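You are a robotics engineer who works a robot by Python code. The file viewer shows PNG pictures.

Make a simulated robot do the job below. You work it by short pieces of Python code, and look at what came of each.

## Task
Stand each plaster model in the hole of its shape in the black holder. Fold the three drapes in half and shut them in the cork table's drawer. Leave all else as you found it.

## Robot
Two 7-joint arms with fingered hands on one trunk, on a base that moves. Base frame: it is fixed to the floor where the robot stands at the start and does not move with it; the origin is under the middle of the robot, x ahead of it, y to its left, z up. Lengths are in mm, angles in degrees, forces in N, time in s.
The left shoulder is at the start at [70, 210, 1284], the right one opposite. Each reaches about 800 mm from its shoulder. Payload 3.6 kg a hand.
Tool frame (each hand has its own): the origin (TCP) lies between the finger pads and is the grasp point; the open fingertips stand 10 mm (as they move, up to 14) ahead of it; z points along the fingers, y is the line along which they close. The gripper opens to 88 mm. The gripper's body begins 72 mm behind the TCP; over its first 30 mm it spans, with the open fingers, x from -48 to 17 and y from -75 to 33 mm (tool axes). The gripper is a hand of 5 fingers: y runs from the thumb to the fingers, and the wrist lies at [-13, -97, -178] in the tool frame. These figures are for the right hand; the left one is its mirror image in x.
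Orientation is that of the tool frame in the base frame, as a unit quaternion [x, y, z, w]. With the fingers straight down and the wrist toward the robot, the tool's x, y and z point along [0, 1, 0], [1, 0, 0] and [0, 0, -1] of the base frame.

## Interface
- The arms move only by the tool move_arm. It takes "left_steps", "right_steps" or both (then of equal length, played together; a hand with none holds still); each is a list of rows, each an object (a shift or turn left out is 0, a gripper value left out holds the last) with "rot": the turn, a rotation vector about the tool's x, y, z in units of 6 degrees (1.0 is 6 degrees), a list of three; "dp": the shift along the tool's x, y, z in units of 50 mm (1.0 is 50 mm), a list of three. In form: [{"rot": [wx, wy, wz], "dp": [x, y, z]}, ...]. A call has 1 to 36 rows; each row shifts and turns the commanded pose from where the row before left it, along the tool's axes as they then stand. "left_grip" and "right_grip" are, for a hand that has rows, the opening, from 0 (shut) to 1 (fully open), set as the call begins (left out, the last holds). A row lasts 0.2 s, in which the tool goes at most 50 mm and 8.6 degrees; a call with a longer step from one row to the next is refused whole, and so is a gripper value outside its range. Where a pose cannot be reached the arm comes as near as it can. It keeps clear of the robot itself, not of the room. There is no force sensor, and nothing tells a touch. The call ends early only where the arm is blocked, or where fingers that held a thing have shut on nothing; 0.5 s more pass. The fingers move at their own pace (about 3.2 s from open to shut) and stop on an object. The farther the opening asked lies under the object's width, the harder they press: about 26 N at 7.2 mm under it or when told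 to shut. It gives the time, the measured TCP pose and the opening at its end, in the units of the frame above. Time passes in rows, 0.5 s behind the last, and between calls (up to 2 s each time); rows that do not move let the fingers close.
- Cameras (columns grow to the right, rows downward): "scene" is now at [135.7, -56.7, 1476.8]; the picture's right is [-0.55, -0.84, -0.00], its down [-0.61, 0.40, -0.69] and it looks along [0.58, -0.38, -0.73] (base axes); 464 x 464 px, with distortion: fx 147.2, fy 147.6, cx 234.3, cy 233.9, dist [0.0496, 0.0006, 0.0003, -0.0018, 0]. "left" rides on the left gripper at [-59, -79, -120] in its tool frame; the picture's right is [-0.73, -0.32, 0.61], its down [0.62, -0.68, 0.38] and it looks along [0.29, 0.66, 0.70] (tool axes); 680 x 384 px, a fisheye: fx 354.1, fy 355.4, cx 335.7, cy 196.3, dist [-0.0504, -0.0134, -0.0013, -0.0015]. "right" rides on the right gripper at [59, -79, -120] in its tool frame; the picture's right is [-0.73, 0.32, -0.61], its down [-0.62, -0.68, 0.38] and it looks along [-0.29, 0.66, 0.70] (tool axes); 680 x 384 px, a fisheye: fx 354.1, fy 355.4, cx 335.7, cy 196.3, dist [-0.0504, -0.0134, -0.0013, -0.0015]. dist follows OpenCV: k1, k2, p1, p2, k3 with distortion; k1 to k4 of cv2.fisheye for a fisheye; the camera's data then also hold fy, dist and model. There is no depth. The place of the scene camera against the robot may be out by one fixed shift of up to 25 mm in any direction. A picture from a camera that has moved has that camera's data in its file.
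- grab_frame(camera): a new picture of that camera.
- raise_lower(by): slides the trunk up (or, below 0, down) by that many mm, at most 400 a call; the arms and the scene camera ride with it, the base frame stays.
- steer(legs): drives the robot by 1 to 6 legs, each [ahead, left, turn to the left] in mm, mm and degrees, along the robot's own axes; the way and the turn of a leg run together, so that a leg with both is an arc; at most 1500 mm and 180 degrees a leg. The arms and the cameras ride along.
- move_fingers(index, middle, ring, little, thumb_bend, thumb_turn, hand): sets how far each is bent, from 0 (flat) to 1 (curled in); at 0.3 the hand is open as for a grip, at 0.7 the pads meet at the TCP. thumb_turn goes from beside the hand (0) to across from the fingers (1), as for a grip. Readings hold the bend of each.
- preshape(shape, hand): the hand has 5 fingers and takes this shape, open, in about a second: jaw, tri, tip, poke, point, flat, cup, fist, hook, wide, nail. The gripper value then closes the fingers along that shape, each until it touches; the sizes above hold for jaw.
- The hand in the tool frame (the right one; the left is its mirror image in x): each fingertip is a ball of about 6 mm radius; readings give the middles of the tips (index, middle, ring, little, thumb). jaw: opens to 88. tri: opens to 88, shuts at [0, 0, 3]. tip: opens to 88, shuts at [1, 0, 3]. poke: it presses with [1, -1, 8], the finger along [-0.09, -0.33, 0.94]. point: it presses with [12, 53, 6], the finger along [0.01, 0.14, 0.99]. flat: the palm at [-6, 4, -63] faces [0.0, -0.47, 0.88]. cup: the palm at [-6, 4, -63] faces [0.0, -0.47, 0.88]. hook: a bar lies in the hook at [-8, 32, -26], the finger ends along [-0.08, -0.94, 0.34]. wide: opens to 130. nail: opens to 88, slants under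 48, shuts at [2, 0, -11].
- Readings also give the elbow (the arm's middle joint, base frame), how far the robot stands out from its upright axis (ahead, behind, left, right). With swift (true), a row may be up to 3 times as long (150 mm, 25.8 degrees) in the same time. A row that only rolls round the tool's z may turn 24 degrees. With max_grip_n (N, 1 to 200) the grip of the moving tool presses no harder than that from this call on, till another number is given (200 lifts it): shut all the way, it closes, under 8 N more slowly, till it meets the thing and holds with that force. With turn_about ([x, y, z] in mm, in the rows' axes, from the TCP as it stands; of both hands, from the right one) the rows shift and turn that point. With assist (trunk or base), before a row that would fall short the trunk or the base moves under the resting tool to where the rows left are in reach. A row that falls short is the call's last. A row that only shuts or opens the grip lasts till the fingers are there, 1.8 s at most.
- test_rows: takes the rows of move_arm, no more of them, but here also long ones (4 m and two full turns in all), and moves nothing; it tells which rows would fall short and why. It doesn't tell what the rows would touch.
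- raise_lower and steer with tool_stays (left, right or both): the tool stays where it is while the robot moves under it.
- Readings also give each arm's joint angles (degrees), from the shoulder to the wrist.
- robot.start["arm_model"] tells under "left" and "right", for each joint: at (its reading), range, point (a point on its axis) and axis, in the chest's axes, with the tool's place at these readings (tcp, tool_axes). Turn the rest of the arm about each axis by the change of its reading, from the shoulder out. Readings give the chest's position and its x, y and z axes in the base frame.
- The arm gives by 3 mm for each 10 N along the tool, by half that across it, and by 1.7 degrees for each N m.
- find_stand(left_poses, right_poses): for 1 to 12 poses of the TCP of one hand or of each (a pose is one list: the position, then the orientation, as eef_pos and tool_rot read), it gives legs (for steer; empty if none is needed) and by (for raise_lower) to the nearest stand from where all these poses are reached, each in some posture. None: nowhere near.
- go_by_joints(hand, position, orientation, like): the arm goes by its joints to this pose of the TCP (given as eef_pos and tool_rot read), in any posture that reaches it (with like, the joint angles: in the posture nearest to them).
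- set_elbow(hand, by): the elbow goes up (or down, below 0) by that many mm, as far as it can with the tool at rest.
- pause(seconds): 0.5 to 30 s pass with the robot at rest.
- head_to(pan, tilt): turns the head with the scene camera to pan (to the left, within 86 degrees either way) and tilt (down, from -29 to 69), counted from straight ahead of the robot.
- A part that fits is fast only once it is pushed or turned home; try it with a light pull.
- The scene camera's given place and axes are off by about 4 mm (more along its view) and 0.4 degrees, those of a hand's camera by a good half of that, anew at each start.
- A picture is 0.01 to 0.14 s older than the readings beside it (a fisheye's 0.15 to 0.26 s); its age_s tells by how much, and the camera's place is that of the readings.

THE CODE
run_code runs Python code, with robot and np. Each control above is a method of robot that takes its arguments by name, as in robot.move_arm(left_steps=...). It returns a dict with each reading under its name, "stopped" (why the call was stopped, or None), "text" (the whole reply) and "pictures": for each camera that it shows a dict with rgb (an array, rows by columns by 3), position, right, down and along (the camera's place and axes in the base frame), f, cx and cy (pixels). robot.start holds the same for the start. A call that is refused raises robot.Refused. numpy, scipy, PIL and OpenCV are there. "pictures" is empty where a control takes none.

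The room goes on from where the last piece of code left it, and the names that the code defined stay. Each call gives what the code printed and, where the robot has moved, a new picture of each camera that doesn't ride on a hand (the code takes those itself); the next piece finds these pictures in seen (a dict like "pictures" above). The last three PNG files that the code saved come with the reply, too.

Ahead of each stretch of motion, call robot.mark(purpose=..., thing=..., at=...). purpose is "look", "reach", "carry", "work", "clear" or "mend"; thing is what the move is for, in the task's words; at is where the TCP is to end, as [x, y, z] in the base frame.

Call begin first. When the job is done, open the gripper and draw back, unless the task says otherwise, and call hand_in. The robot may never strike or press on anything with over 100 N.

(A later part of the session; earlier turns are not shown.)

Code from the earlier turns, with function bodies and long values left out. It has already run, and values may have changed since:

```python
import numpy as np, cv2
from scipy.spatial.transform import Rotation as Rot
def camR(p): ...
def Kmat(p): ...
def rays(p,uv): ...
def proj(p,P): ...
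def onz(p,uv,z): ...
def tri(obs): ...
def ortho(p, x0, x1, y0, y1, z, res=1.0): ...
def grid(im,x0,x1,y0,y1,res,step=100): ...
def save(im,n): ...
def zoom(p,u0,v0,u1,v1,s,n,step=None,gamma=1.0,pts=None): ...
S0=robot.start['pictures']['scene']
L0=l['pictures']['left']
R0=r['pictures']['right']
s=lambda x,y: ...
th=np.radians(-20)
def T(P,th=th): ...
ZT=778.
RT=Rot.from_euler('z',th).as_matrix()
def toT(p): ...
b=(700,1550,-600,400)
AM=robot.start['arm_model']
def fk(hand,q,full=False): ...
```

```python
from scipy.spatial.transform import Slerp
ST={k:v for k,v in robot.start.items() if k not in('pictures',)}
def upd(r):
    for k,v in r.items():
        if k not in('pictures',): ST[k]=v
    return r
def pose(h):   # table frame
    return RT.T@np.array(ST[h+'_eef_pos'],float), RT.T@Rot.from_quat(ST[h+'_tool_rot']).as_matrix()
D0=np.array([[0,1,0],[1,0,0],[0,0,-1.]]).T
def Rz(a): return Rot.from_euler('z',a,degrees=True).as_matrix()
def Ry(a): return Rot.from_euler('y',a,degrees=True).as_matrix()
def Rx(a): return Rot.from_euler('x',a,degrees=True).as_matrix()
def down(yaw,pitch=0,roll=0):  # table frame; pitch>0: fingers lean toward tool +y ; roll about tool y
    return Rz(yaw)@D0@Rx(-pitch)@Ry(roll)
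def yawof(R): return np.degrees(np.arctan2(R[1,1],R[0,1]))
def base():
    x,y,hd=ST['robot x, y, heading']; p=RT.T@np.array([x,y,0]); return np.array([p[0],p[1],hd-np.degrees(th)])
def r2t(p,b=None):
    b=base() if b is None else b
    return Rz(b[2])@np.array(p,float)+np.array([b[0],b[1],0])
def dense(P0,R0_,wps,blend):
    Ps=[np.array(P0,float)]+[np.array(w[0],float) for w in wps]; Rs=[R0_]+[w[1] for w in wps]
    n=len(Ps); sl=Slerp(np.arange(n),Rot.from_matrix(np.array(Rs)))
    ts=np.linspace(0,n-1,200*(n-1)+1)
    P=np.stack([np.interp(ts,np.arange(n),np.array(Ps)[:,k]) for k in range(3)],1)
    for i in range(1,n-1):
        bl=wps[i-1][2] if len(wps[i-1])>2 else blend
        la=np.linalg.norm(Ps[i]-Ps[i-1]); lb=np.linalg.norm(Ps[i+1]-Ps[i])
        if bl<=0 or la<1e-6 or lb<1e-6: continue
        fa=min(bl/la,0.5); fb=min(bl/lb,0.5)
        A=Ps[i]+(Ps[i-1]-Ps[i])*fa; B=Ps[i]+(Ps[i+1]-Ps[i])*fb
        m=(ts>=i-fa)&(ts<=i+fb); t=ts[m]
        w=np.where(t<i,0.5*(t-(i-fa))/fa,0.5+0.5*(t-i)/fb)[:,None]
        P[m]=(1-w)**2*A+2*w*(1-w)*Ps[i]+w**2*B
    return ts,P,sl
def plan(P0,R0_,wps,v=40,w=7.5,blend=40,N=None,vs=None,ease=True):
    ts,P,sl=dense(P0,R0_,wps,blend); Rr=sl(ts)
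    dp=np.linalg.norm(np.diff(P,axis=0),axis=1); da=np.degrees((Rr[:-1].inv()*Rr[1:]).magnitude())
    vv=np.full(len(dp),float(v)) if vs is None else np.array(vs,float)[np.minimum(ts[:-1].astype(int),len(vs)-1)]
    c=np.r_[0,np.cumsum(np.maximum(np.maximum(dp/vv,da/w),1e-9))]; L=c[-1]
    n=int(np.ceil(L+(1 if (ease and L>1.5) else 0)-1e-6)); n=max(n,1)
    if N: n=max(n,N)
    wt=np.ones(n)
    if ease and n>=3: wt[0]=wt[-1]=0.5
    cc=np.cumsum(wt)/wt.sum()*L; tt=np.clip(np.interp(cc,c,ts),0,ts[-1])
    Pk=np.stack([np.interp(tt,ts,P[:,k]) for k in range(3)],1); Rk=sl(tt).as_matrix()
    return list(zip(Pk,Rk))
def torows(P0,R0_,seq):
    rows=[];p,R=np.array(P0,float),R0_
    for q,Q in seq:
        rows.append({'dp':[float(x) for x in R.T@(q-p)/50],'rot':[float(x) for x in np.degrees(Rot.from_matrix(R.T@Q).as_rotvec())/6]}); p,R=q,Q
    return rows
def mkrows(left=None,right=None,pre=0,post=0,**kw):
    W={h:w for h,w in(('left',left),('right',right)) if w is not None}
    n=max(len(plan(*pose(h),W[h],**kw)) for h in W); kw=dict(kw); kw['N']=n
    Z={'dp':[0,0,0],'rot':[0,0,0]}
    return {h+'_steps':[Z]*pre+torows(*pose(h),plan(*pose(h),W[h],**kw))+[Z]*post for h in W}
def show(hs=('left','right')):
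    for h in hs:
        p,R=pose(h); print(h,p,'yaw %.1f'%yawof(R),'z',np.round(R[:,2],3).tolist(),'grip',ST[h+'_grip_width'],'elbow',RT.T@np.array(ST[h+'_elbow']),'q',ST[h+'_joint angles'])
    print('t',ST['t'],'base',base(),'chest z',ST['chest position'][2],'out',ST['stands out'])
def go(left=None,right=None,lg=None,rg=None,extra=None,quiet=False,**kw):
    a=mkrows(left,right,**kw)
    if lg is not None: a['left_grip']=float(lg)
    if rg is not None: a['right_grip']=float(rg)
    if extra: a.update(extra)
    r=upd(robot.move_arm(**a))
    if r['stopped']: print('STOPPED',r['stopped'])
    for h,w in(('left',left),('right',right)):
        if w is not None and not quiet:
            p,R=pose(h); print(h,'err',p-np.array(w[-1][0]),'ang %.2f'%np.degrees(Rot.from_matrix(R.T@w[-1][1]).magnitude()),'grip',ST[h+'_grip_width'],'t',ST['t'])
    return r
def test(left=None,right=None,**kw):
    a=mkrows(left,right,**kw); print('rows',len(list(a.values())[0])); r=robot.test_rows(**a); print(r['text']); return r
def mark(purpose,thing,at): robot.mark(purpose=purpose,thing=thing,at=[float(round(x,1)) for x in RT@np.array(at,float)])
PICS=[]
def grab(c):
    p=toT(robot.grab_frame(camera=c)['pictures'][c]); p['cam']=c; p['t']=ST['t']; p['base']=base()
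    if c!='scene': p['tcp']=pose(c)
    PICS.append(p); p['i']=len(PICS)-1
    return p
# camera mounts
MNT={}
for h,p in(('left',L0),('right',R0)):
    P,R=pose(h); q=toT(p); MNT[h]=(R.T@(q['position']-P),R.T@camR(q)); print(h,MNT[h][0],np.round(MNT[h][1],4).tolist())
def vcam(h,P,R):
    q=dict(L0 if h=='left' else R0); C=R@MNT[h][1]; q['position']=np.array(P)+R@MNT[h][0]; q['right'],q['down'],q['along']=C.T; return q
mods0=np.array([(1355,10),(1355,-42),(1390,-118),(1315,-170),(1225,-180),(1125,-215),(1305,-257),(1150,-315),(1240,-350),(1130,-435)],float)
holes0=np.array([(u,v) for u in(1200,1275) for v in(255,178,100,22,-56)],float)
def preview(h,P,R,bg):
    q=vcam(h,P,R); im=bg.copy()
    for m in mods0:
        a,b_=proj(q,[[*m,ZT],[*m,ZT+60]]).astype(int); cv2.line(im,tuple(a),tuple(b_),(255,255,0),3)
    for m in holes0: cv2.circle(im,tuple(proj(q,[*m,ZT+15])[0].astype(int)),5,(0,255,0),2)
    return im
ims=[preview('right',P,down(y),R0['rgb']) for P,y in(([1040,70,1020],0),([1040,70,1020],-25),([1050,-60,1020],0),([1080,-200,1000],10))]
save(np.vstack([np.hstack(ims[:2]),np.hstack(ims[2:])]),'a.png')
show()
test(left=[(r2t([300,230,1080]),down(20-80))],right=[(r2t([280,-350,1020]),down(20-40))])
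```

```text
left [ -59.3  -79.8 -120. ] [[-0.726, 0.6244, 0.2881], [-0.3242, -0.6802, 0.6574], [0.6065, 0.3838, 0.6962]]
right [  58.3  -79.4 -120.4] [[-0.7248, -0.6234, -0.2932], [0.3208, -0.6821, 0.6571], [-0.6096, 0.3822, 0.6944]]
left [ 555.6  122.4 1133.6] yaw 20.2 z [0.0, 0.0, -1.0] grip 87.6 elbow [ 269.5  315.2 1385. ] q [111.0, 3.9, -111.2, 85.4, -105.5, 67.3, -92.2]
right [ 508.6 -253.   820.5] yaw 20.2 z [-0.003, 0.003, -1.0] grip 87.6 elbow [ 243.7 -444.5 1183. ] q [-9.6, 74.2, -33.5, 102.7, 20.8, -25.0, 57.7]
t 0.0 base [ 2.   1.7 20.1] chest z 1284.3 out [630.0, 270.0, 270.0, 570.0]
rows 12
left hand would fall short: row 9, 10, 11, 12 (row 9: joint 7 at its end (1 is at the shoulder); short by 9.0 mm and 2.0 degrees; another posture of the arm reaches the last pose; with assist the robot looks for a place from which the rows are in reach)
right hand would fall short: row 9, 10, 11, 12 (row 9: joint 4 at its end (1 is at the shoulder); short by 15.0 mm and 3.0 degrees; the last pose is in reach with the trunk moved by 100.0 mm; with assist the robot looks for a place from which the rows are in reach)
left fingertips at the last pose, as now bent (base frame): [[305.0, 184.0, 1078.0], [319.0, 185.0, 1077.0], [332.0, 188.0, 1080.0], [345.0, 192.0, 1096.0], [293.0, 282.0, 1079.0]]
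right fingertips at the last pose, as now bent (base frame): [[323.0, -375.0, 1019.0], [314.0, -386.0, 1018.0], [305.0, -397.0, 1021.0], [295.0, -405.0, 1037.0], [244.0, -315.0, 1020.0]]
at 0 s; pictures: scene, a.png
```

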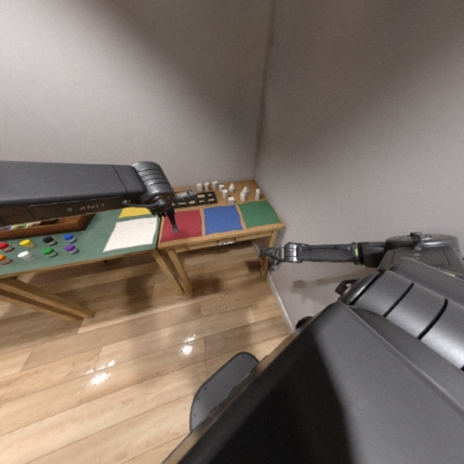

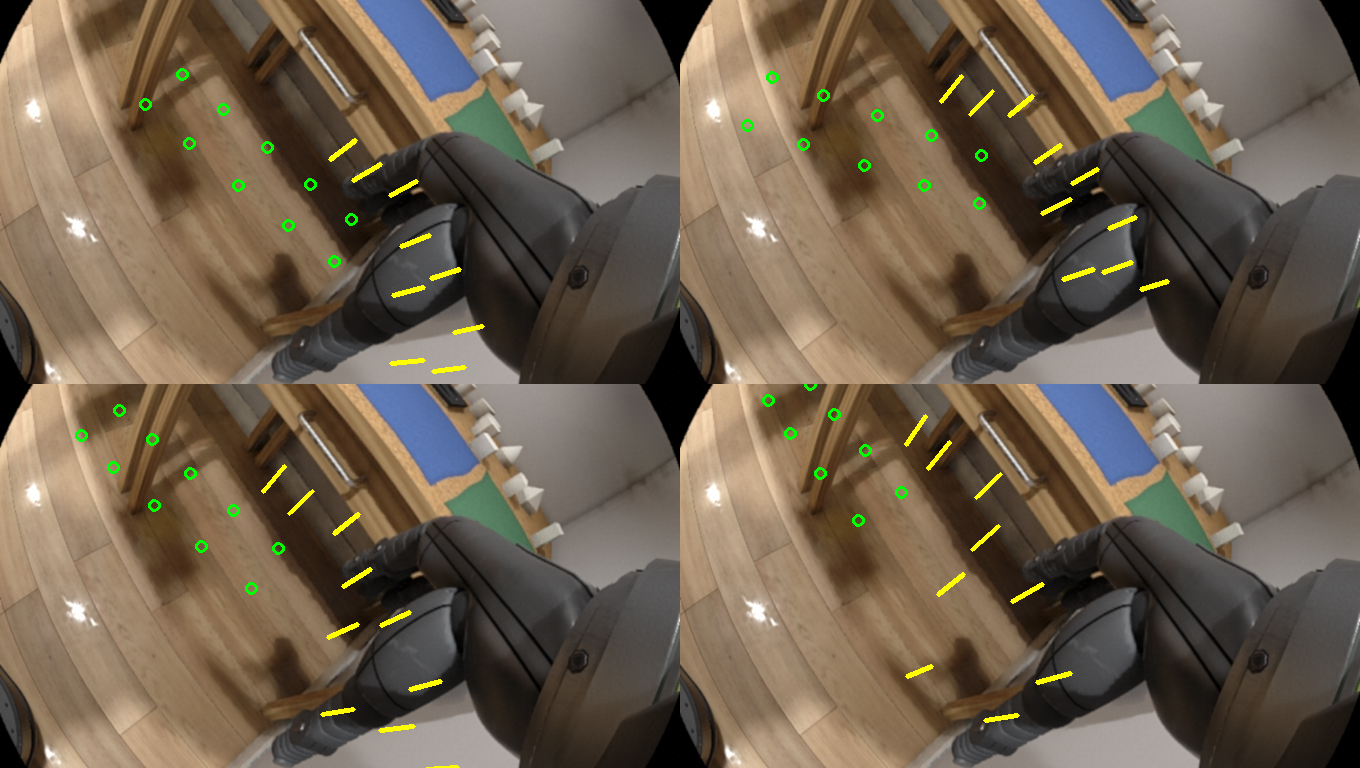

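```python
def chest(b=None,cz=None):
    if b is None and cz is None:
        return RT.T@np.array(ST['chest position']), RT.T@np.array(ST['chest axes']).T
    b=base() if b is None else b
    return np.array([b[0],b[1],ST['chest position'][2] if cz is None else cz]),Rz(b[2])
def rodr(a,t):
    K=np.array([[0,-a[2],a[1]],[a[2],0,-a[0]],[-a[1],a[0],0]]); return np.eye(3)+np.sin(t)*K+(1-np.cos(t))*K@K
AMn={h:dict(ax=np.array(AM[h]['axis'])/np.linalg.norm(AM[h]['axis'],axis=1)[:,None],pt=np.array(AM[h]['point']),at=np.array(AM[h]['at']),tcp=np.array(AM[h]['tcp']),O=np.array(AM[h]['tool_axes']).T,rg=np.array(AM[h]['range'])) for h in AM}
def fkj(h,q):
    m=AMn[h]; R=np.eye(3); t=np.zeros(3); pts=np.zeros((7,3)); ax=np.zeros((7,3))
    for i in range(7):
        pts[i]=R@m['pt'][i]+t; ax[i]=R@m['ax'][i]
        Ri=rodr(m['ax'][i],np.radians(q[i]-m['at'][i])); t=t+R@(m['pt'][i]-Ri@m['pt'][i]); R=R@Ri
    P=R@m['tcp']+t; J=np.r_[np.cross(ax,P-pts).T,ax.T*300]
    return P,R@m['O'],pts,J
def ik(h,P,R,q0,ch=None,it=40,elb=None):
    c,C=chest() if ch is None else ch
    Pc=C.T@(np.array(P)-c); Rc=C.T@R; q=np.array(q0,float); rg=AMn[h]['rg']
    for i in range(it):
        p,O,pts,J=fkj(h,q); e=np.r_[Pc-p,Rot.from_matrix(Rc@O.T).as_rotvec()*300]
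        if np.linalg.norm(e)<0.3: break
        en=np.linalg.norm(e); es=e*min(1,60/en); fr=np.ones(7,bool)
        for k in range(3):
            Jf=J*fr; dq=np.degrees(Jf.T@np.linalg.solve(Jf@Jf.T+100*np.eye(6),es))
            bad=((q+dq<rg[:,0])|(q+dq>rg[:,1]))&fr
            if not bad.any(): break
            fr&=~bad
        q=np.clip(q+dq,rg[:,0],rg[:,1])
    p,O,pts,J=fkj(h,q); e=np.r_[Pc-p,Rot.from_matrix(Rc@O.T).as_rotvec()*300]
    return q,np.linalg.norm(e),pts@C.T+c
def family(h,P,R,ch=None,n=40):
    rg=AMn[h]['rg']; out=[]; rs=np.random.RandomState(0)
    for k in range(n):
        q0=rg[:,0]+(rg[:,1]-rg[:,0])*(0.2+0.6*rs.rand(7)); q,e,pts=ik(h,P,R,q0,ch,60)
        if e<1: out.append((pts[3],q))
    out.sort(key=lambda a:a[0][2]); return out
I=(np.array([0,0,1284.]),np.eye(3))
for h,P,y in(('left',[330,200,1000],-70),('left',[380,250,1030],-60),('right',[330,-380,990],-30)):
    print(h,P,y)
    for e,q in family(h,P,down(y),I)[::3]: print('  ',e,q)
```

```text
left [330, 200, 1000] -70
   [  76.2  444.3 1080.9] [ -5.8  49.3  -1.8 136.4  73.5 -80.8 -30.1]
   [  76.6  446.8 1083.7] [ -5.7  50.1  -2.2 136.4  73.8 -80.1 -29.9]
   [  90.   487.2 1145.9] [ -2.4  64.7 -11.8 136.4  77.8 -65.1 -25.9]
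   [ 113.4  509.8 1216.8] [ 18.6  78.8 -39.1 136.4  81.5 -49.5 -22.5]
   [ 126.8  513.  1249.8] [ 56.2  82.5 -79.4 136.4  83.  -42.2 -21.2]
   [ 146.   510.3 1291.7] [ 111.9   79.2 -138.8  136.4   84.9  -32.9  -19.5]
   [ 148.3  509.5 1296.4] [-64.7 101.7  37.4 136.4 -94.9  31.8 160.7]
   [ 170.8  497.5 1338.4] [-48.5 110.3  17.4 136.4  87.3 -21.8 -17.9]
   [ 175.4  494.1 1346.2] [-47.1 112.1  15.2 136.4  87.7 -19.8 -17.6]
   [ 332.   110.4 1403.4] [118.9 -22.5 146.7 136.4 105.5  77.5   2.7]
   [ 220.9  446.2 1412.7] [-41.8 130.3   2.  136.4 122.1  -0.7 -45.4]
left [380, 250, 1030] -60
   [  97.   460.6 1103.4] [  0.2  53.8   2.7 128.4  78.4 -80.6 -26.3]
   [  96.6  466.4 1111.6] [  0.1  55.8   1.8 128.4  79.3 -78.6 -25.9]
   [  96.4  481.4 1136.1] [ -0.   61.4  -1.2 128.4  81.5 -72.8 -24.9]
   [ 108.5  514.  1234.9] [ 17.1  81.7 -29.  128.4  90.1 -51.1 -23.1]
   [ 115.   516.2 1261.8] [ 54.3  85.4 -69.  128.4  92.7 -45.5 -23.3]
   [ 121.1  515.9 1283.7] [ 108.3   84.8 -125.3  128.4   95.   -40.8  -23.7]
   [ 122.7  515.6 1288.9] [ 116.9   84.1 -134.4  128.4   95.6  -39.7  -23.9]
   [ 127.   514.2 1302.4] [-48.9  98.2  30.  128.4  97.3 -36.8 -24.4]
   [ 135.6  510.  1326.2] [-37.9 102.8  16.5 128.4 100.8 -31.6 -25.9]
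   [ 161.1  488.7 1382.9] [-31.3 115.6   3.1 128.4 115.8 -18.6 -36. ]
   [ 326.8  166.9 1443.1] [125.8 -11.8 144.1 128.4  97.5  70.2  15.4]
   [ 323.8  177.9 1450.6] [127.3  -9.6 145.8 128.4  96.4  67.4  15. ]
   [ 232.2  389.6 1474.3] [ -34.5  145.9  -11.2  128.4 -115.7  -18.7 -153.2]
right [330, -380, 990] -30
   [ -27.2 -454.9 1126.2] [-39.   51.1  25.1 142.4  25.4 -80.9  57. ]
   [ -26.6 -458.3 1131.1] [-39.8  52.2  25.3 142.4  25.6 -80.4  58.1]
   [ -24.8 -464.8 1141.2] [-41.5  54.3  25.7 142.4  25.8 -79.3  60.4]
   [ -17.8 -481.4 1170.5] [-47.   60.3  27.6 142.4  26.4 -76.2  66.7]
   [ -11.4 -491.  1191.2] [-51.8  64.3  30.  142.4  26.6 -74.1  71.2]
   [  -4.9 -497.9 1208.6] [-56.7  67.6  32.9 142.4  26.6 -72.3  74.9]
   [   4.2 -504.7 1230.1] [-64.6  71.5  38.4 142.4  26.5 -70.1  79.6]
   [  51.5 -514.6 1311.4] [  42.3  100.8  -77.8  142.4 -156.1   61.8  -81.4]
   [  83.6 -508.3 1351.6] [   3.6  106.   -44.2  142.4 -158.8   57.8  -70.1]
   [  99.5 -502.7 1368.5] [ -6.3 109.6 -36.6 142.4  19.6 -56.1 115.2]
at 0 s; pictures: none, as the robot has not moved
```

```python
def sim(h,wps,ch=None,q0=None,start=None,verbose=True,**kw):
    q=np.array(ST[h+'_joint angles'] if q0 is None else q0,float); out=[]
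    for P,R in plan(*(pose(h) if start is None else start),wps,**kw):
        q,e,pts=ik(h,P,R,q,ch); out.append((q.copy(),e,pts))
    E=np.array([o[2][3] for o in out]); W=np.array([o[2][5] for o in out])
    if verbose: print(h,'maxerr %.1f'%max(o[1] for o in out),'q',q,'elbow end',E[-1],'min elbow v %.0f z %.0f'%(E[:,1].min(),E[:,2].min()),'min wrist v %.0f'%W[:,1].min())
    return out
for P,y in(([450,-280,950],0),([450,-300,940],-15),([420,-300,940],-15)):
    sim('right',[(r2t(P),down(20+y))]); print(r2t(P,[560,20,55]))
for P,y in(([430,230,950],-60),([430,200,950],-70)):
    print(ik('left',P,down(y),[0,62,-1,128,81,-72,-25],I)[:2])
test(right=[(r2t([450,-300,940]),down(5))])
```

```text
right maxerr 0.0 q [ 14.3  63.4 -34.3 123.2  30.9 -64.5  50.9] elbow end [ 286.2 -403.7 1143.1] min elbow v -443 z 1143 min wrist v -284
[1047.5  228.   950. ]
right maxerr 0.1 q [ 11.2  59.7 -31.4 122.4  23.3 -73.1  62.6] elbow end [ 279.4 -395.9 1124.7] min elbow v -443 z 1125 min wrist v -284
[1063.9  216.5  940. ]
right maxerr 0.1 q [  4.7  63.7 -29.2 128.   21.6 -72.5  66.8] elbow end [ 265.1 -413.4 1138.6] min elbow v -444 z 1139 min wrist v -285
[1046.6  192.   940. ]
(array([ 10.3,  51.2, -18.5, 113.5,  71.6, -68.4, -31.8]), np.float64(0.016904468415771635))
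(array([ 16.5,  48.2, -24.5, 111.6,  74.1, -72.1, -38.5]), np.float64(0.1218882479770656))
rows 6
every row is in reach
right fingertips at the last pose, as now bent (base frame): [[501.0, -305.0, 939.0], [498.0, -319.0, 938.0], [494.0, -332.0, 941.0], [489.0, -344.0, 957.0], [404.0, -284.0, 940.0]]
at 0 s; pictures: scene
```

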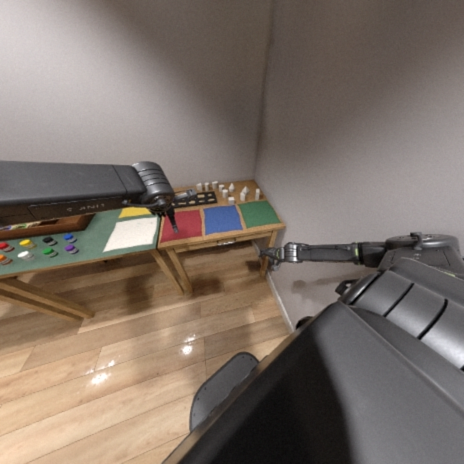

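```python
Pr=r2t([440,-300,950]); mark('reach','plaster models',Pr)
go(right=[(Pr,down(10))])
Pl=r2t([420,220,960]); Rl=down(20-70)
mark('clear','left hand out of the way of the plaster models',Pl)
r=upd(robot.go_by_joints(hand='left',position=[float(x) for x in RT@Pl],orientation=[float(x) for x in Rot.from_matrix(RT@Rl).as_quat()],like=[12,58,-22,116,76,-64,-34]))
print(r['stopped']); show()
L1=grab('left'); R1=grab('right')
zoom(L1,0,0,680,384,2,'l.png',gamma=0.7); zoom(R1,0,0,680,384,2,'r.png')
```

```text
right err [ 0.  -0.1 -0.1] ang 0.14 grip 87.6 t 1.9
None
left [320.8 352.4 959.7] yaw -50.0 z [0.001, 0.003, -1.0] grip 87.9 elbow [ -22.   481.5 1119. ] q [15.9, 56.7, -25.8, 114.0, 80.4, -67.1, -39.1]
right [ 517.5 -127.9  950.3] yaw 9.9 z [0.002, -0.001, -1.0] grip 87.6 elbow [ 276.  -410.4 1143. ] q [9.3, 64.1, -30.1, 125.9, 26.3, -69.9, 60.6]
t 6.1 base [ 2.   1.7 20.1] chest z 1283.7 out [500.0, 270.0, 540.0, 560.0]
at 6 s; pictures: scene, l.png, r.png
```

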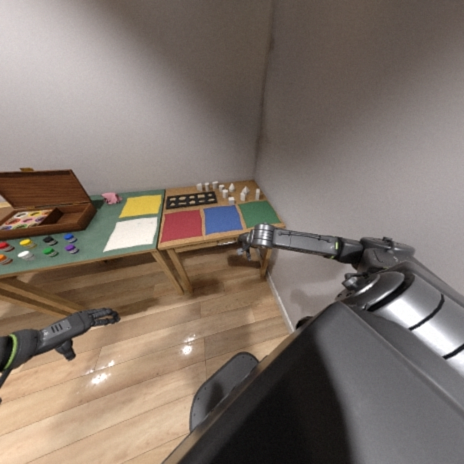

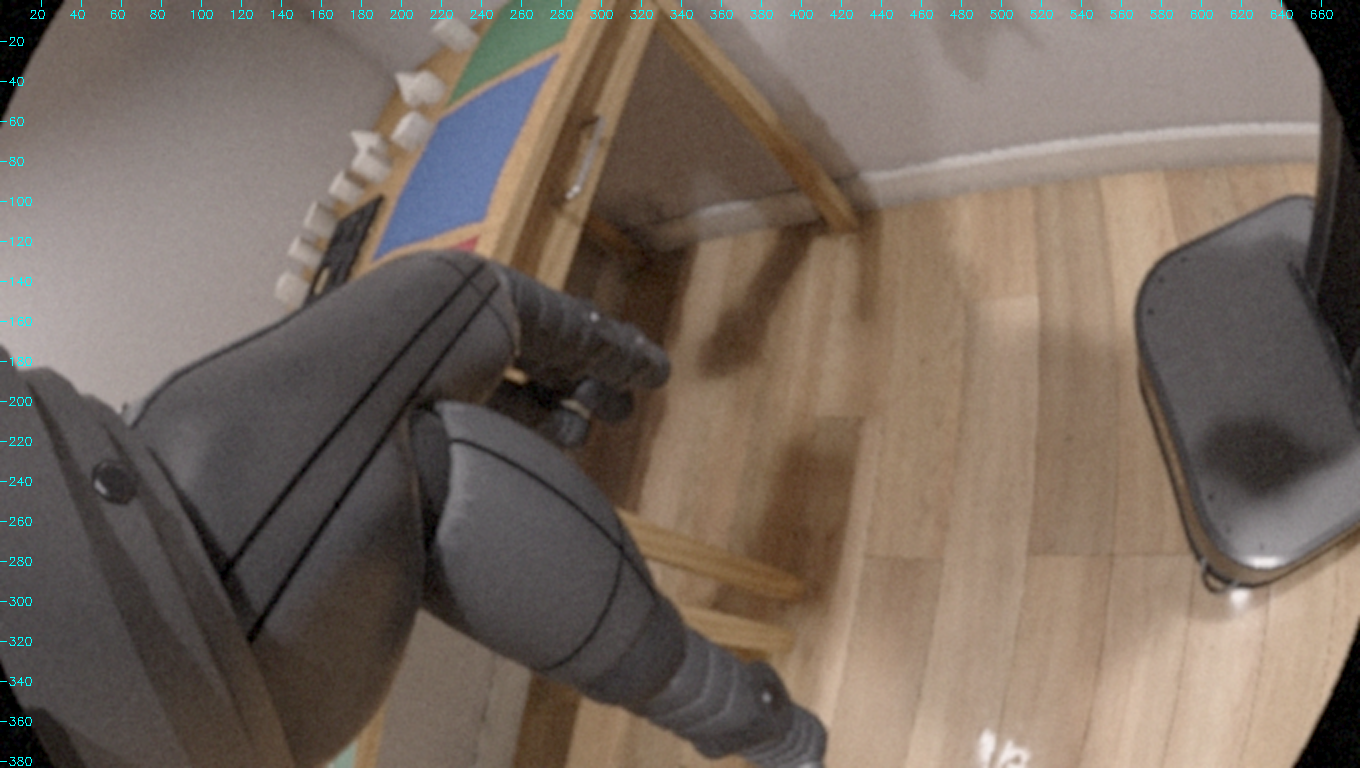

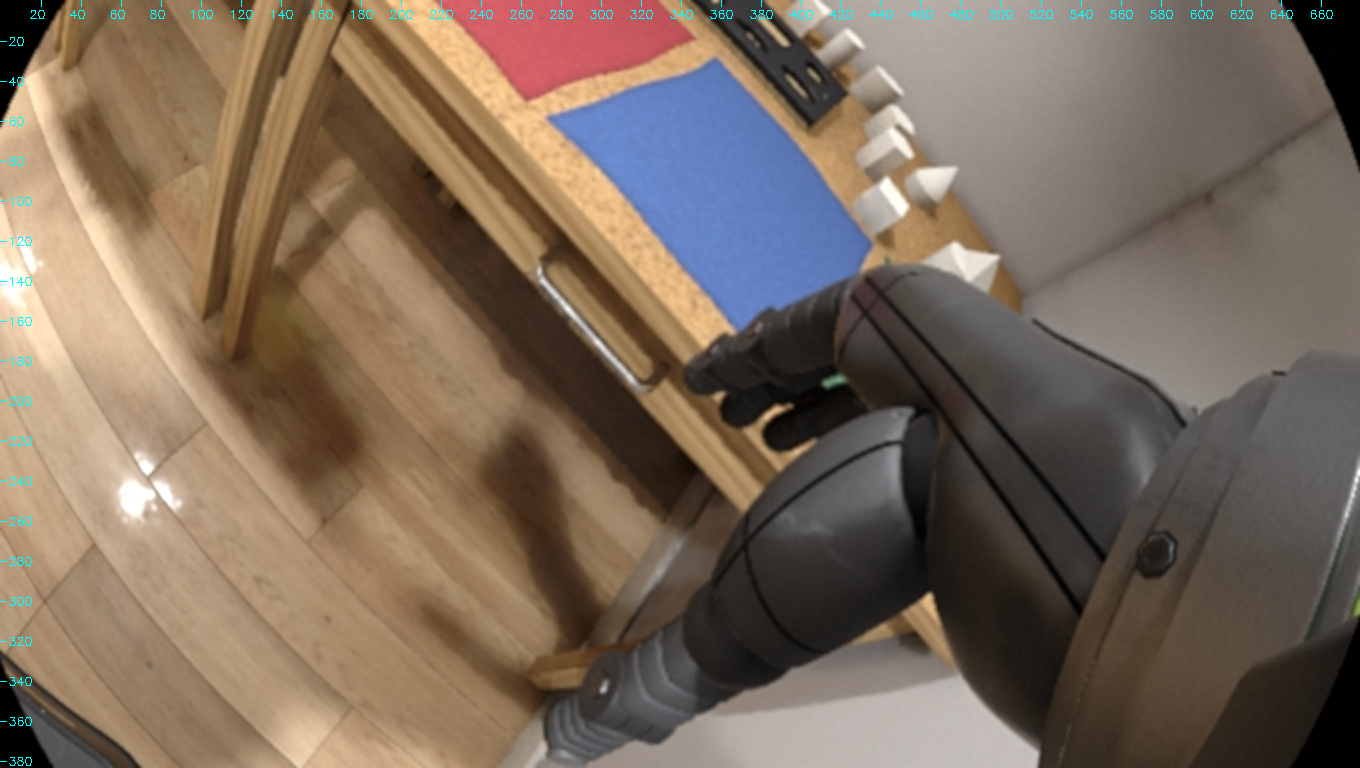

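```python
def toB(p):
    q=dict(p)
    for k in('position','right','down','along'): q[k]=RT@np.array(p[k],float)
    return q
b=(-200,400,-350,350); ims=[]
for z in(100,160):
    ims.append(np.hstack([grid((255*(ortho(q,*b,z,1.2)/255.)**0.6).astype(np.uint8),*b,1.2,100) for q in(toB(L1),S0)]))
save(np.vstack(ims),'a.png')
zoom(L1,560,0,680,300,4,'l.png',gamma=0.5)
print('leg R',onz(L1,[(420,114),(428,112)],0),'leg L',onz(R1,[(110,175),(120,178)],0),onz(L1,[(400,295),(392,322)],0))
print('skirt',onz(L1,[(470,100),(600,84)],0))
print('blue fr',tri([(L1,(278.5,27.5)),(toT(L0),(635,89.5)),(toT(R0),(430,101))]))
print('blue fl',tri([(L1,(243,109)),(toT(L0),(513.5,141)),(R1,(273,58))]))
print('blue bl',tri([(L1,(186,129)),(toT(L0),(466,35)),(R1,(358,28))]))
```

```text
leg R [[ 859.5 -475.4    0. ]
 [ 821.6 -478.7    0. ]] leg L [[807.7 277.8   0. ]
 [830.4 247.6   0. ]] [[822.5 269.2   0. ]
 [831.9 367.2   0. ]]
skirt [[ 631.3 -505.7    0. ]
 [  65.  -510.1    0. ]]
blue fr (array([ 807.3, -217. ,  779.9]), [1.8, 1.4, 2.7])
blue fl (array([809.6,  31.9, 781.4]), [0.4, 1.0, 0.8])
blue bl (array([1086.9,   20.4,  784.1]), [0.9, 1.4, 1.9])
at 6 s; pictures: a.png, l.png
```

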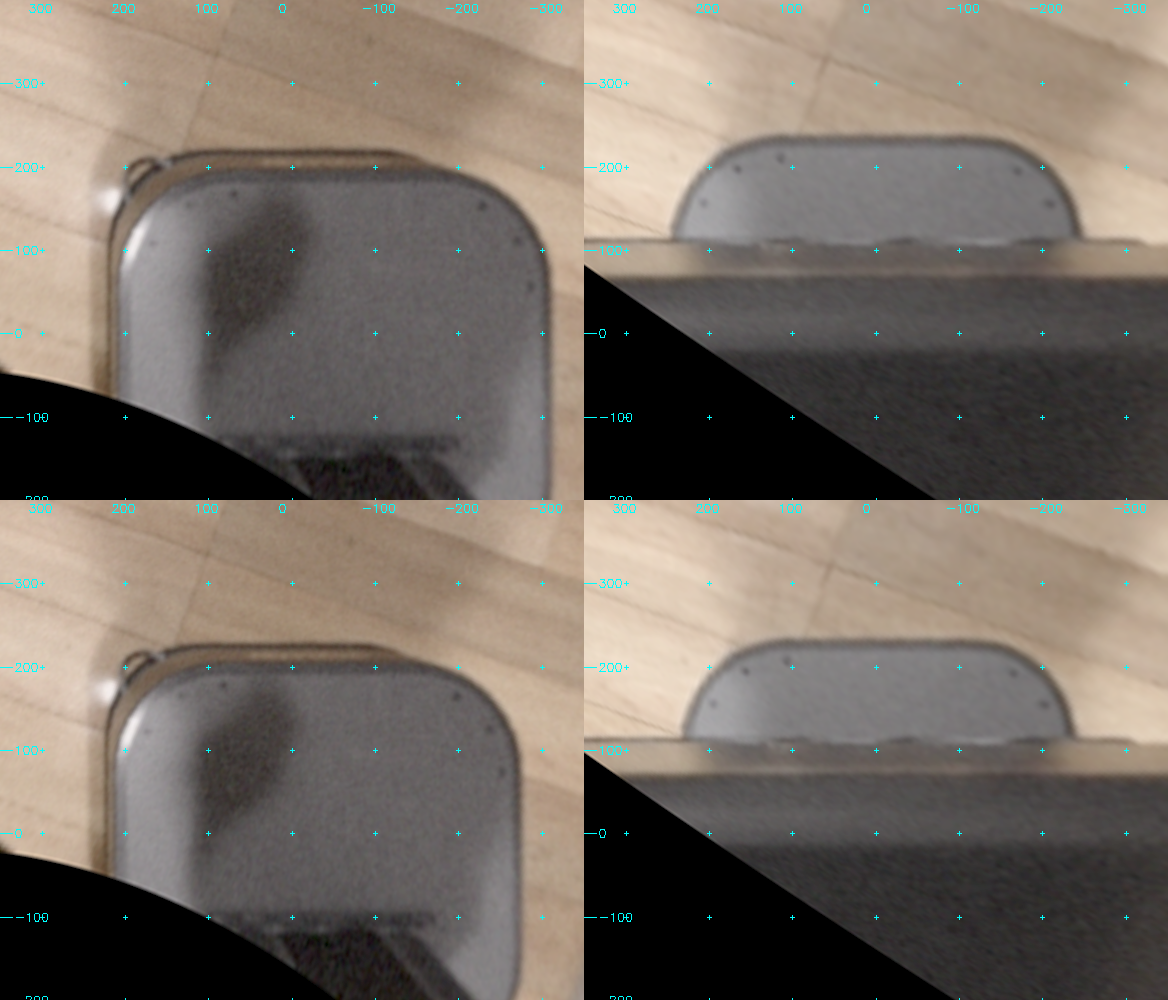

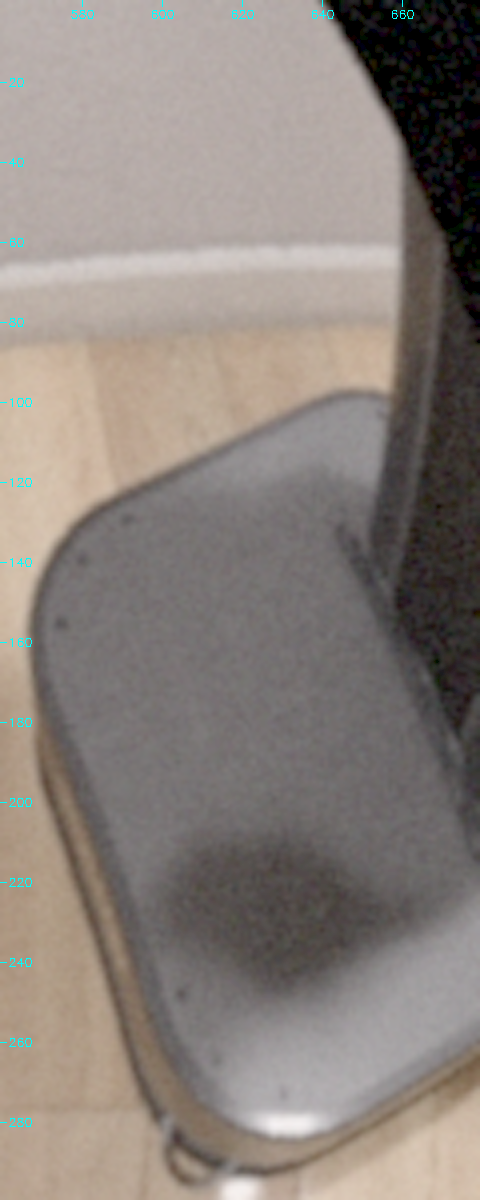

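```python
def feas(S,P,yaw,lim=76,emax=20):
    R=down(yaw); W=np.array(P)+R@np.array([-13,-97,-178.]); ha=R@np.array([0,0.6,0.8])
    d=W-S; L=np.linalg.norm(d)
    if L>585 or L<265: return False
    a=(308**2-292**2+L*L)/(2*L); r=np.sqrt(308**2-a*a); n=d/L
    e1=np.cross(n,[0,0,1.]); e1/=np.linalg.norm(e1); e2=np.cross(e1,n)   # e1 right, e2 up
    sw=np.radians(np.arange(-60,emax+1,5)); E=S+a*n+r*(np.cos(sw)[:,None]*e1+np.sin(sw)[:,None]*e2)
    f=(W-E); f/=np.linalg.norm(f,axis=1,keepdims=True)
    return (np.degrees(np.arccos(f@ha))<lim).any()
yy=np.arange(-150,181,10)
def yr(S,p):
    ok=[y for y in yy if feas(S,[*p,820],y) and feas(S,[*p,890],y)]
    return (int(min(ok)),int(max(ok))) if ok else None
for S in([840,-80,1284],[840,-80,1220],[880,-80,1284],[900,-60,1284],[840,-40,1220]):
    S=np.array(S,float); print(S); print(' m',[yr(S,m) for m in mods0]); print(' h',[yr(S,m) for m in holes0])
```

```text
[ 840.  -80. 1284.]
 m [(-50, 70), (-60, 70), (-70, 40), (-60, 80), (-50, 120), (-50, 130), (-80, 60), (-70, 90), (-90, 50), (-100, 50)]
 h [(-10, 130), (-10, 150), (-10, 150), (-20, 150), (-30, 140), (-30, 90), (-30, 110), (-30, 120), (-30, 130), (-40, 120)]
[ 840.  -80. 1220.]
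 m [(-40, 90), (-40, 90), (-60, 60), (-50, 90), (-40, 110), (-40, 120), (-70, 80), (-70, 90), (-80, 70), (-90, 60)]
 h [(0, 150), (0, 150), (0, 150), (-10, 150), (-20, 140), (-20, 110), (-20, 120), (-20, 130), (-20, 130), (-30, 120)]
[ 880.  -80. 1284.]
 m [(-40, 100), (-50, 100), (-60, 70), (-60, 100), (-50, 120), (-40, 130), (-70, 80), (-70, 100), (-80, 70), (-100, 60)]
 h [(0, 150), (0, 160), (0, 170), (-10, 160), (-20, 150), (-20, 110), (-20, 130), (-20, 140), (-20, 140), (-30, 130)]
[ 900.  -60. 1284.]
 m [(-40, 110), (-50, 110), (-60, 80), (-60, 110), (-50, 120), (-50, 130), (-70, 80), (-70, 90), (-90, 70), (-100, 60)]
 h [(0, 160), (0, 170), (0, 170), (0, 170), (-20, 160), (-10, 120), (-10, 150), (-20, 150), (-20, 150), (-30, 140)]
[ 840.  -40. 1220.]
 m [(-40, 90), (-50, 90), (-60, 60), (-60, 90), (-50, 100), (-50, 110), (-70, 60), (-70, 80), (-80, 60), (-100, 50)]
 h [(0, 150), (0, 150), (-10, 150), (-10, 140), (-30, 130), (-20, 120), (-20, 130), (-20, 130), (-30, 120), (-40, 110)]
at 6 s; pictures: none, as the robot has not moved
```

```python
def leg_to(u,v,hd):
    b=base(); d=Rz(-b[2])@np.array([u-b[0],v-b[1],0]); t=np.radians(hd-b[2])
    if abs(t)>1e-3: d=Rz(-np.degrees(t)/2)@d/(np.sin(t/2)/(t/2))
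    return [float(d[0]),float(d[1]),float(np.degrees(t))]
lg=leg_to(450,-10,55); print(lg)
mark('reach','plaster models',r2t([440,-300,950],[670,-15,55]))
r=upd(robot.steer(legs=[lg])); print(r['stopped']); show()
R2=grab('right'); zoom(R2,0,0,680,384,2,'r.png'); L2=grab('left'); zoom(L2,0,0,680,384,2,'l.png',gamma=0.7)
```

```text
[353.45925525771196, -286.6982596929951, 34.9]
None
left [509.1 465.6 960. ] yaw -14.8 z [-0.004, 0.001, -1.0] grip 87.9 elbow [ 154.6  373.4 1119. ] q [16.0, 56.7, -25.8, 113.9, 80.5, -67.2, -39.1]
right [946.8 186.5 949.8] yaw 45.1 z [0.0, 0.0, -1.0] grip 87.6 elbow [ 912.  -184.2 1143. ] q [9.3, 64.1, -30.1, 125.8, 26.4, -69.9, 60.5]
t 9.3 base [452.   -7.9  55.4] chest z 1283.7 out [510.0, 270.0, 540.0, 560.0]
at 9 s; pictures: scene, r.png, l.png
```

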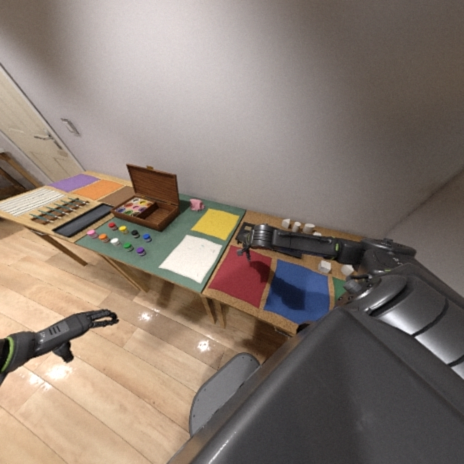

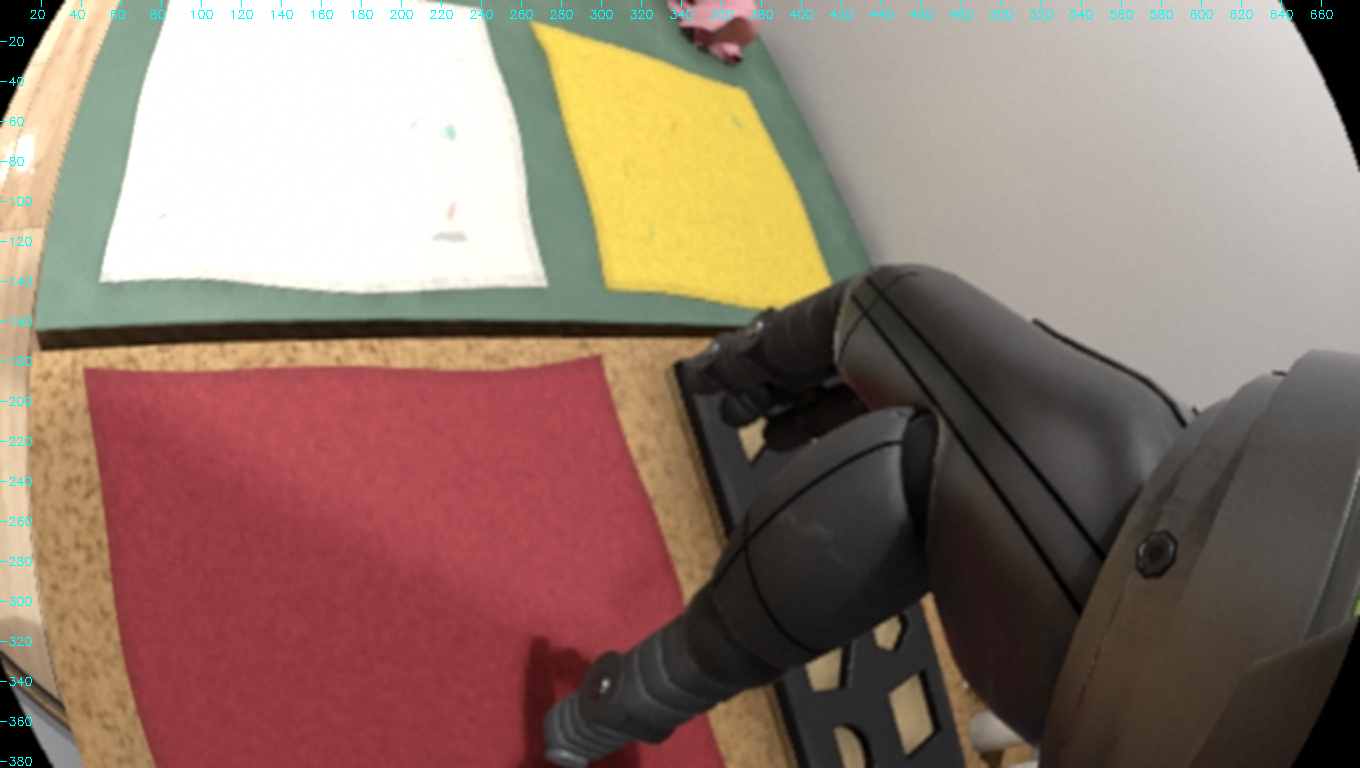

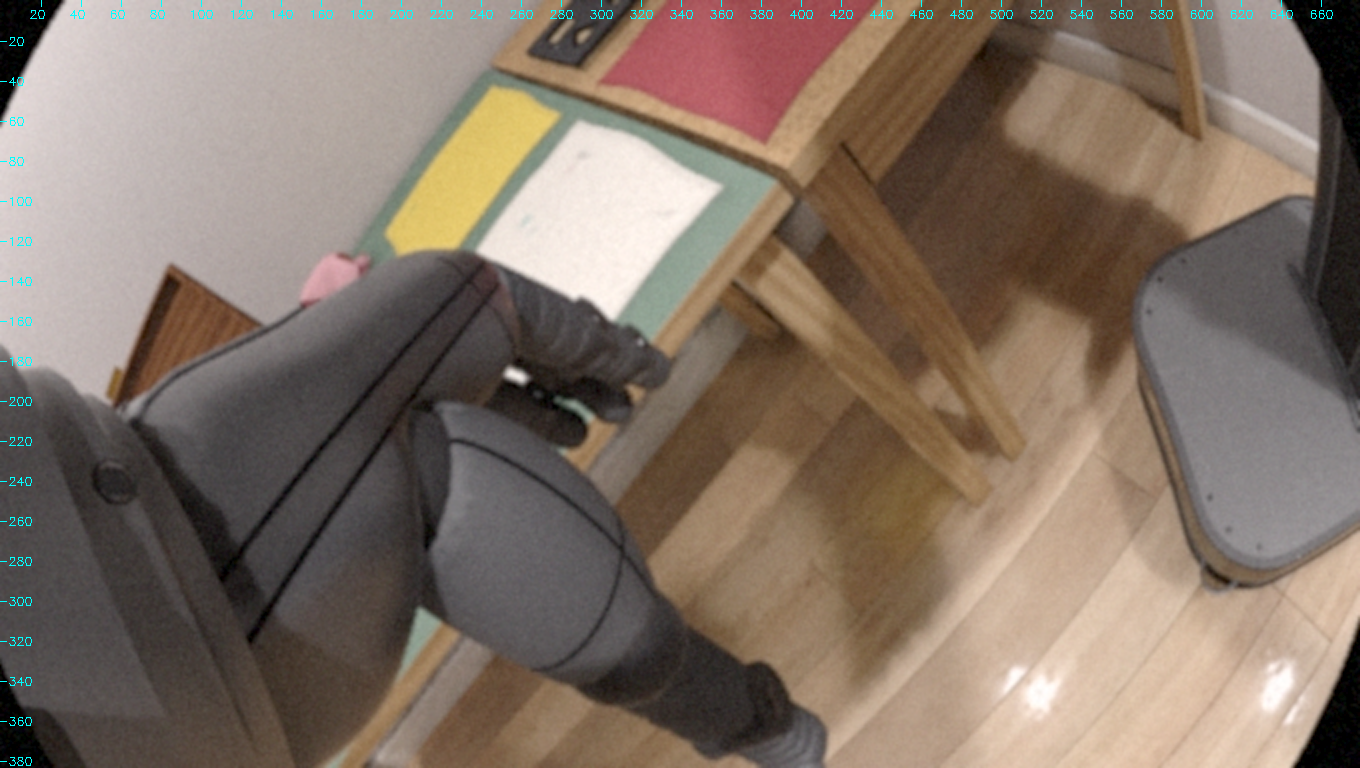

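```python
print('red fl',tri([(R2,(41.5,183.5)),(L2,(383.5,72))]),'red bl',tri([(R2,(299.5,177)),(L2,(299,42))]))
print('edge',onz(R2,[(15,177),(20,280),(36,365)],780))
print('leg',onz(L2,[(507,230),(513,218),(498,225)],0))
b=(700,1500,-100,500)
save(np.hstack([grid(ortho(R2,*b,780,1),*b,1,100),grid(ortho(L2,*b,780,1),*b,1,100)]),'a.png')
```

```text
red fl (array([804.7, 304.6, 778. ]), [1.0, 0.6]) red bl (array([1083.8,  304.9,  780.7]), [0.4, 0.2])
edge [[774.2 311.9 780. ]
 [777.7 224.1 780. ]
 [776.1 156.4 780. ]]
leg [[812.  287.8   0. ]
 [820.2 244.7   0. ]
 [848.9 292.8   0. ]]
at 9 s; pictures: a.png
```

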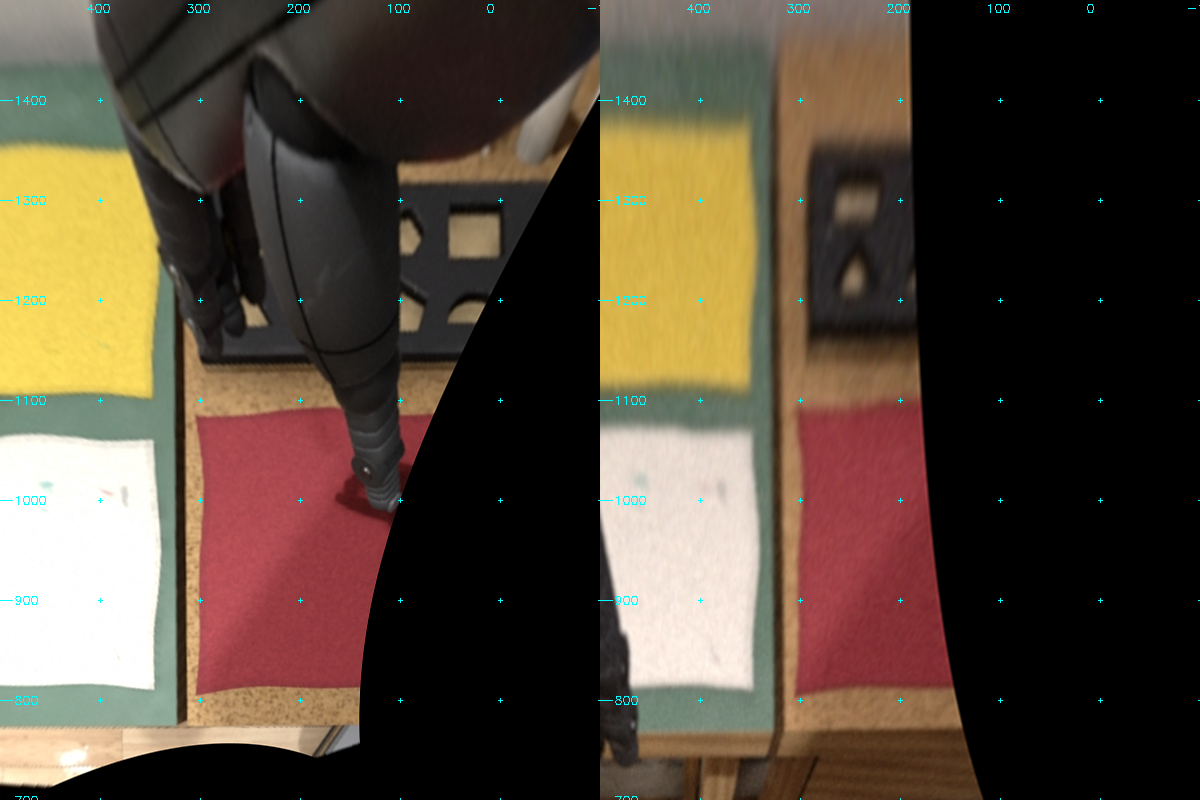

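```python
b_=base(); lg=leg_to(660,-15,b_[2]); print(lg)
r=upd(robot.steer(legs=[lg])); print(r['stopped']); show()
R3=grab('right'); zoom(R3,0,0,680,384,2,'r.png'); L3=grab('left'); zoom(L3,0,0,680,384,2,'l.png',gamma=0.7)
```

```text
[112.28944632909435, -175.28030177189194, 0.0]
None
left [721.2 457.  960.1] yaw -14.9 z [-0.004, 0.001, -1.0] grip 87.9 elbow [ 366.2  365.3 1119. ] q [16.0, 56.7, -25.8, 113.9, 80.5, -67.2, -39.1]
right [1158.7  177.6  949.6] yaw 45.1 z [0.0, 0.0, -1.0] grip 87.6 elbow [1122.6 -192.7 1143. ] q [9.3, 64.1, -30.1, 125.8, 26.4, -69.9, 60.5]
t 11.4 base [660.8 -17.9  55.3] chest z 1283.7 out [510.0, 270.0, 540.0, 560.0]
at 11 s; pictures: scene, r.png, l.png
```

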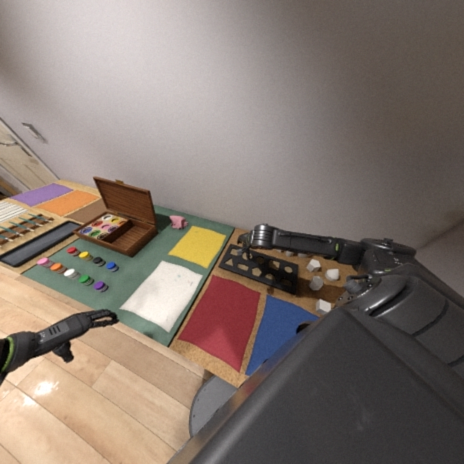

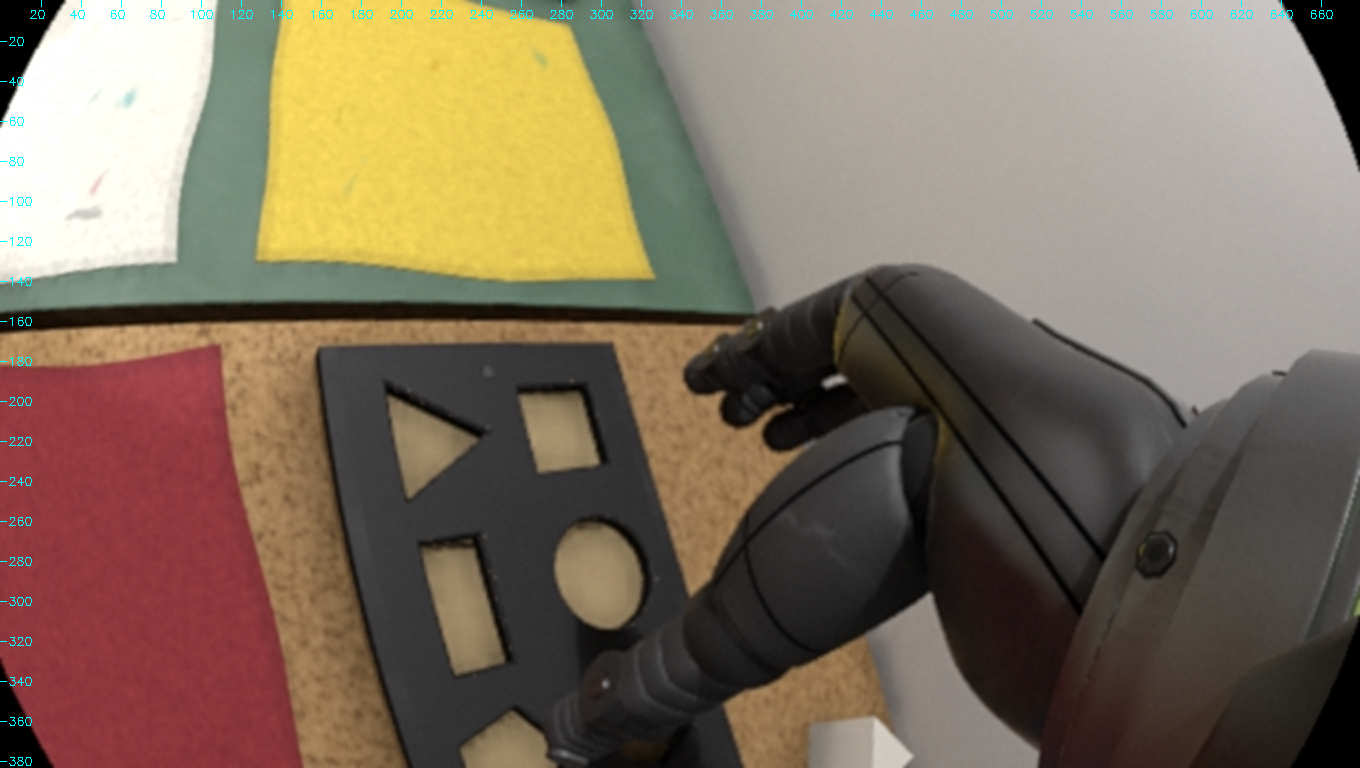

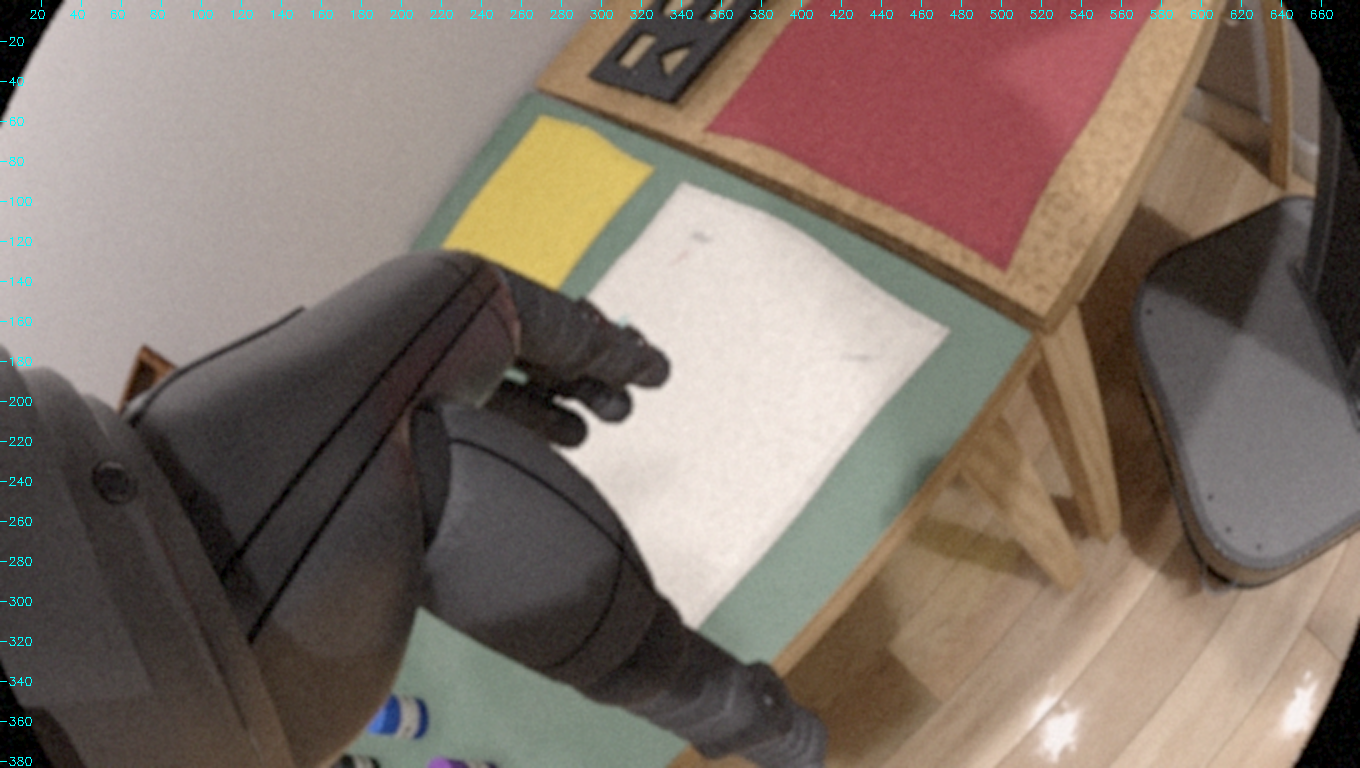

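```python
holes0=np.array([(u,v) for u in(1185,1260) for v in(250,172,95,18,-60)],float)
W=[([1185,20,925],38),([1190,-130,925],28),([1170,-300,925],15)]
ims=[preview('right',P,down(y),R3['rgb']) for P,y in W]
sim('right',[(P,down(y)) for P,y in W])
mark('reach','plaster model at the far right',[1130,-435,900])
RV=[R3]
for P,y in W[:2]:
    go(right=[(P,down(y))]); robot.pause(seconds=0.5) if False else None
    RV.append(grab('right')); print(RV[-1]['age_s'])
show(['right'])
zoom(RV[1],0,0,680,384,2,'r1.png'); zoom(RV[2],0,0,680,384,2,'r2.png'); save(ims[2],'a.png')
```

```text
right maxerr 0.3 q [  55.3  132.1 -131.2  113.3  -67.7  -17.7  168.6] elbow end [ 976.7 -353.4 1376.3] min elbow v -353 z 1159 min wrist v -337
right err [-1.7 -0.4  1.2] ang 0.18 grip 87.6 t 13.8
0.229
right err [-0.1  0.1 -0.3] ang 0.26 grip 87.6 t 15.2
0.242
right [1189.9 -129.9  924.7] yaw 28.0 z [-0.004, -0.0, -1.0] grip 87.6 elbow [1111.  -242.7 1391. ] q [1.7, 115.6, -81.7, 127.7, -38.7, -37.6, 155.5]
t 15.2 base [660.8 -17.9  55.3] chest z 1283.7 out [480.0, 270.0, 540.0, 560.0]
at 15 s; pictures: scene, r1.png, r2.png, a.png
```

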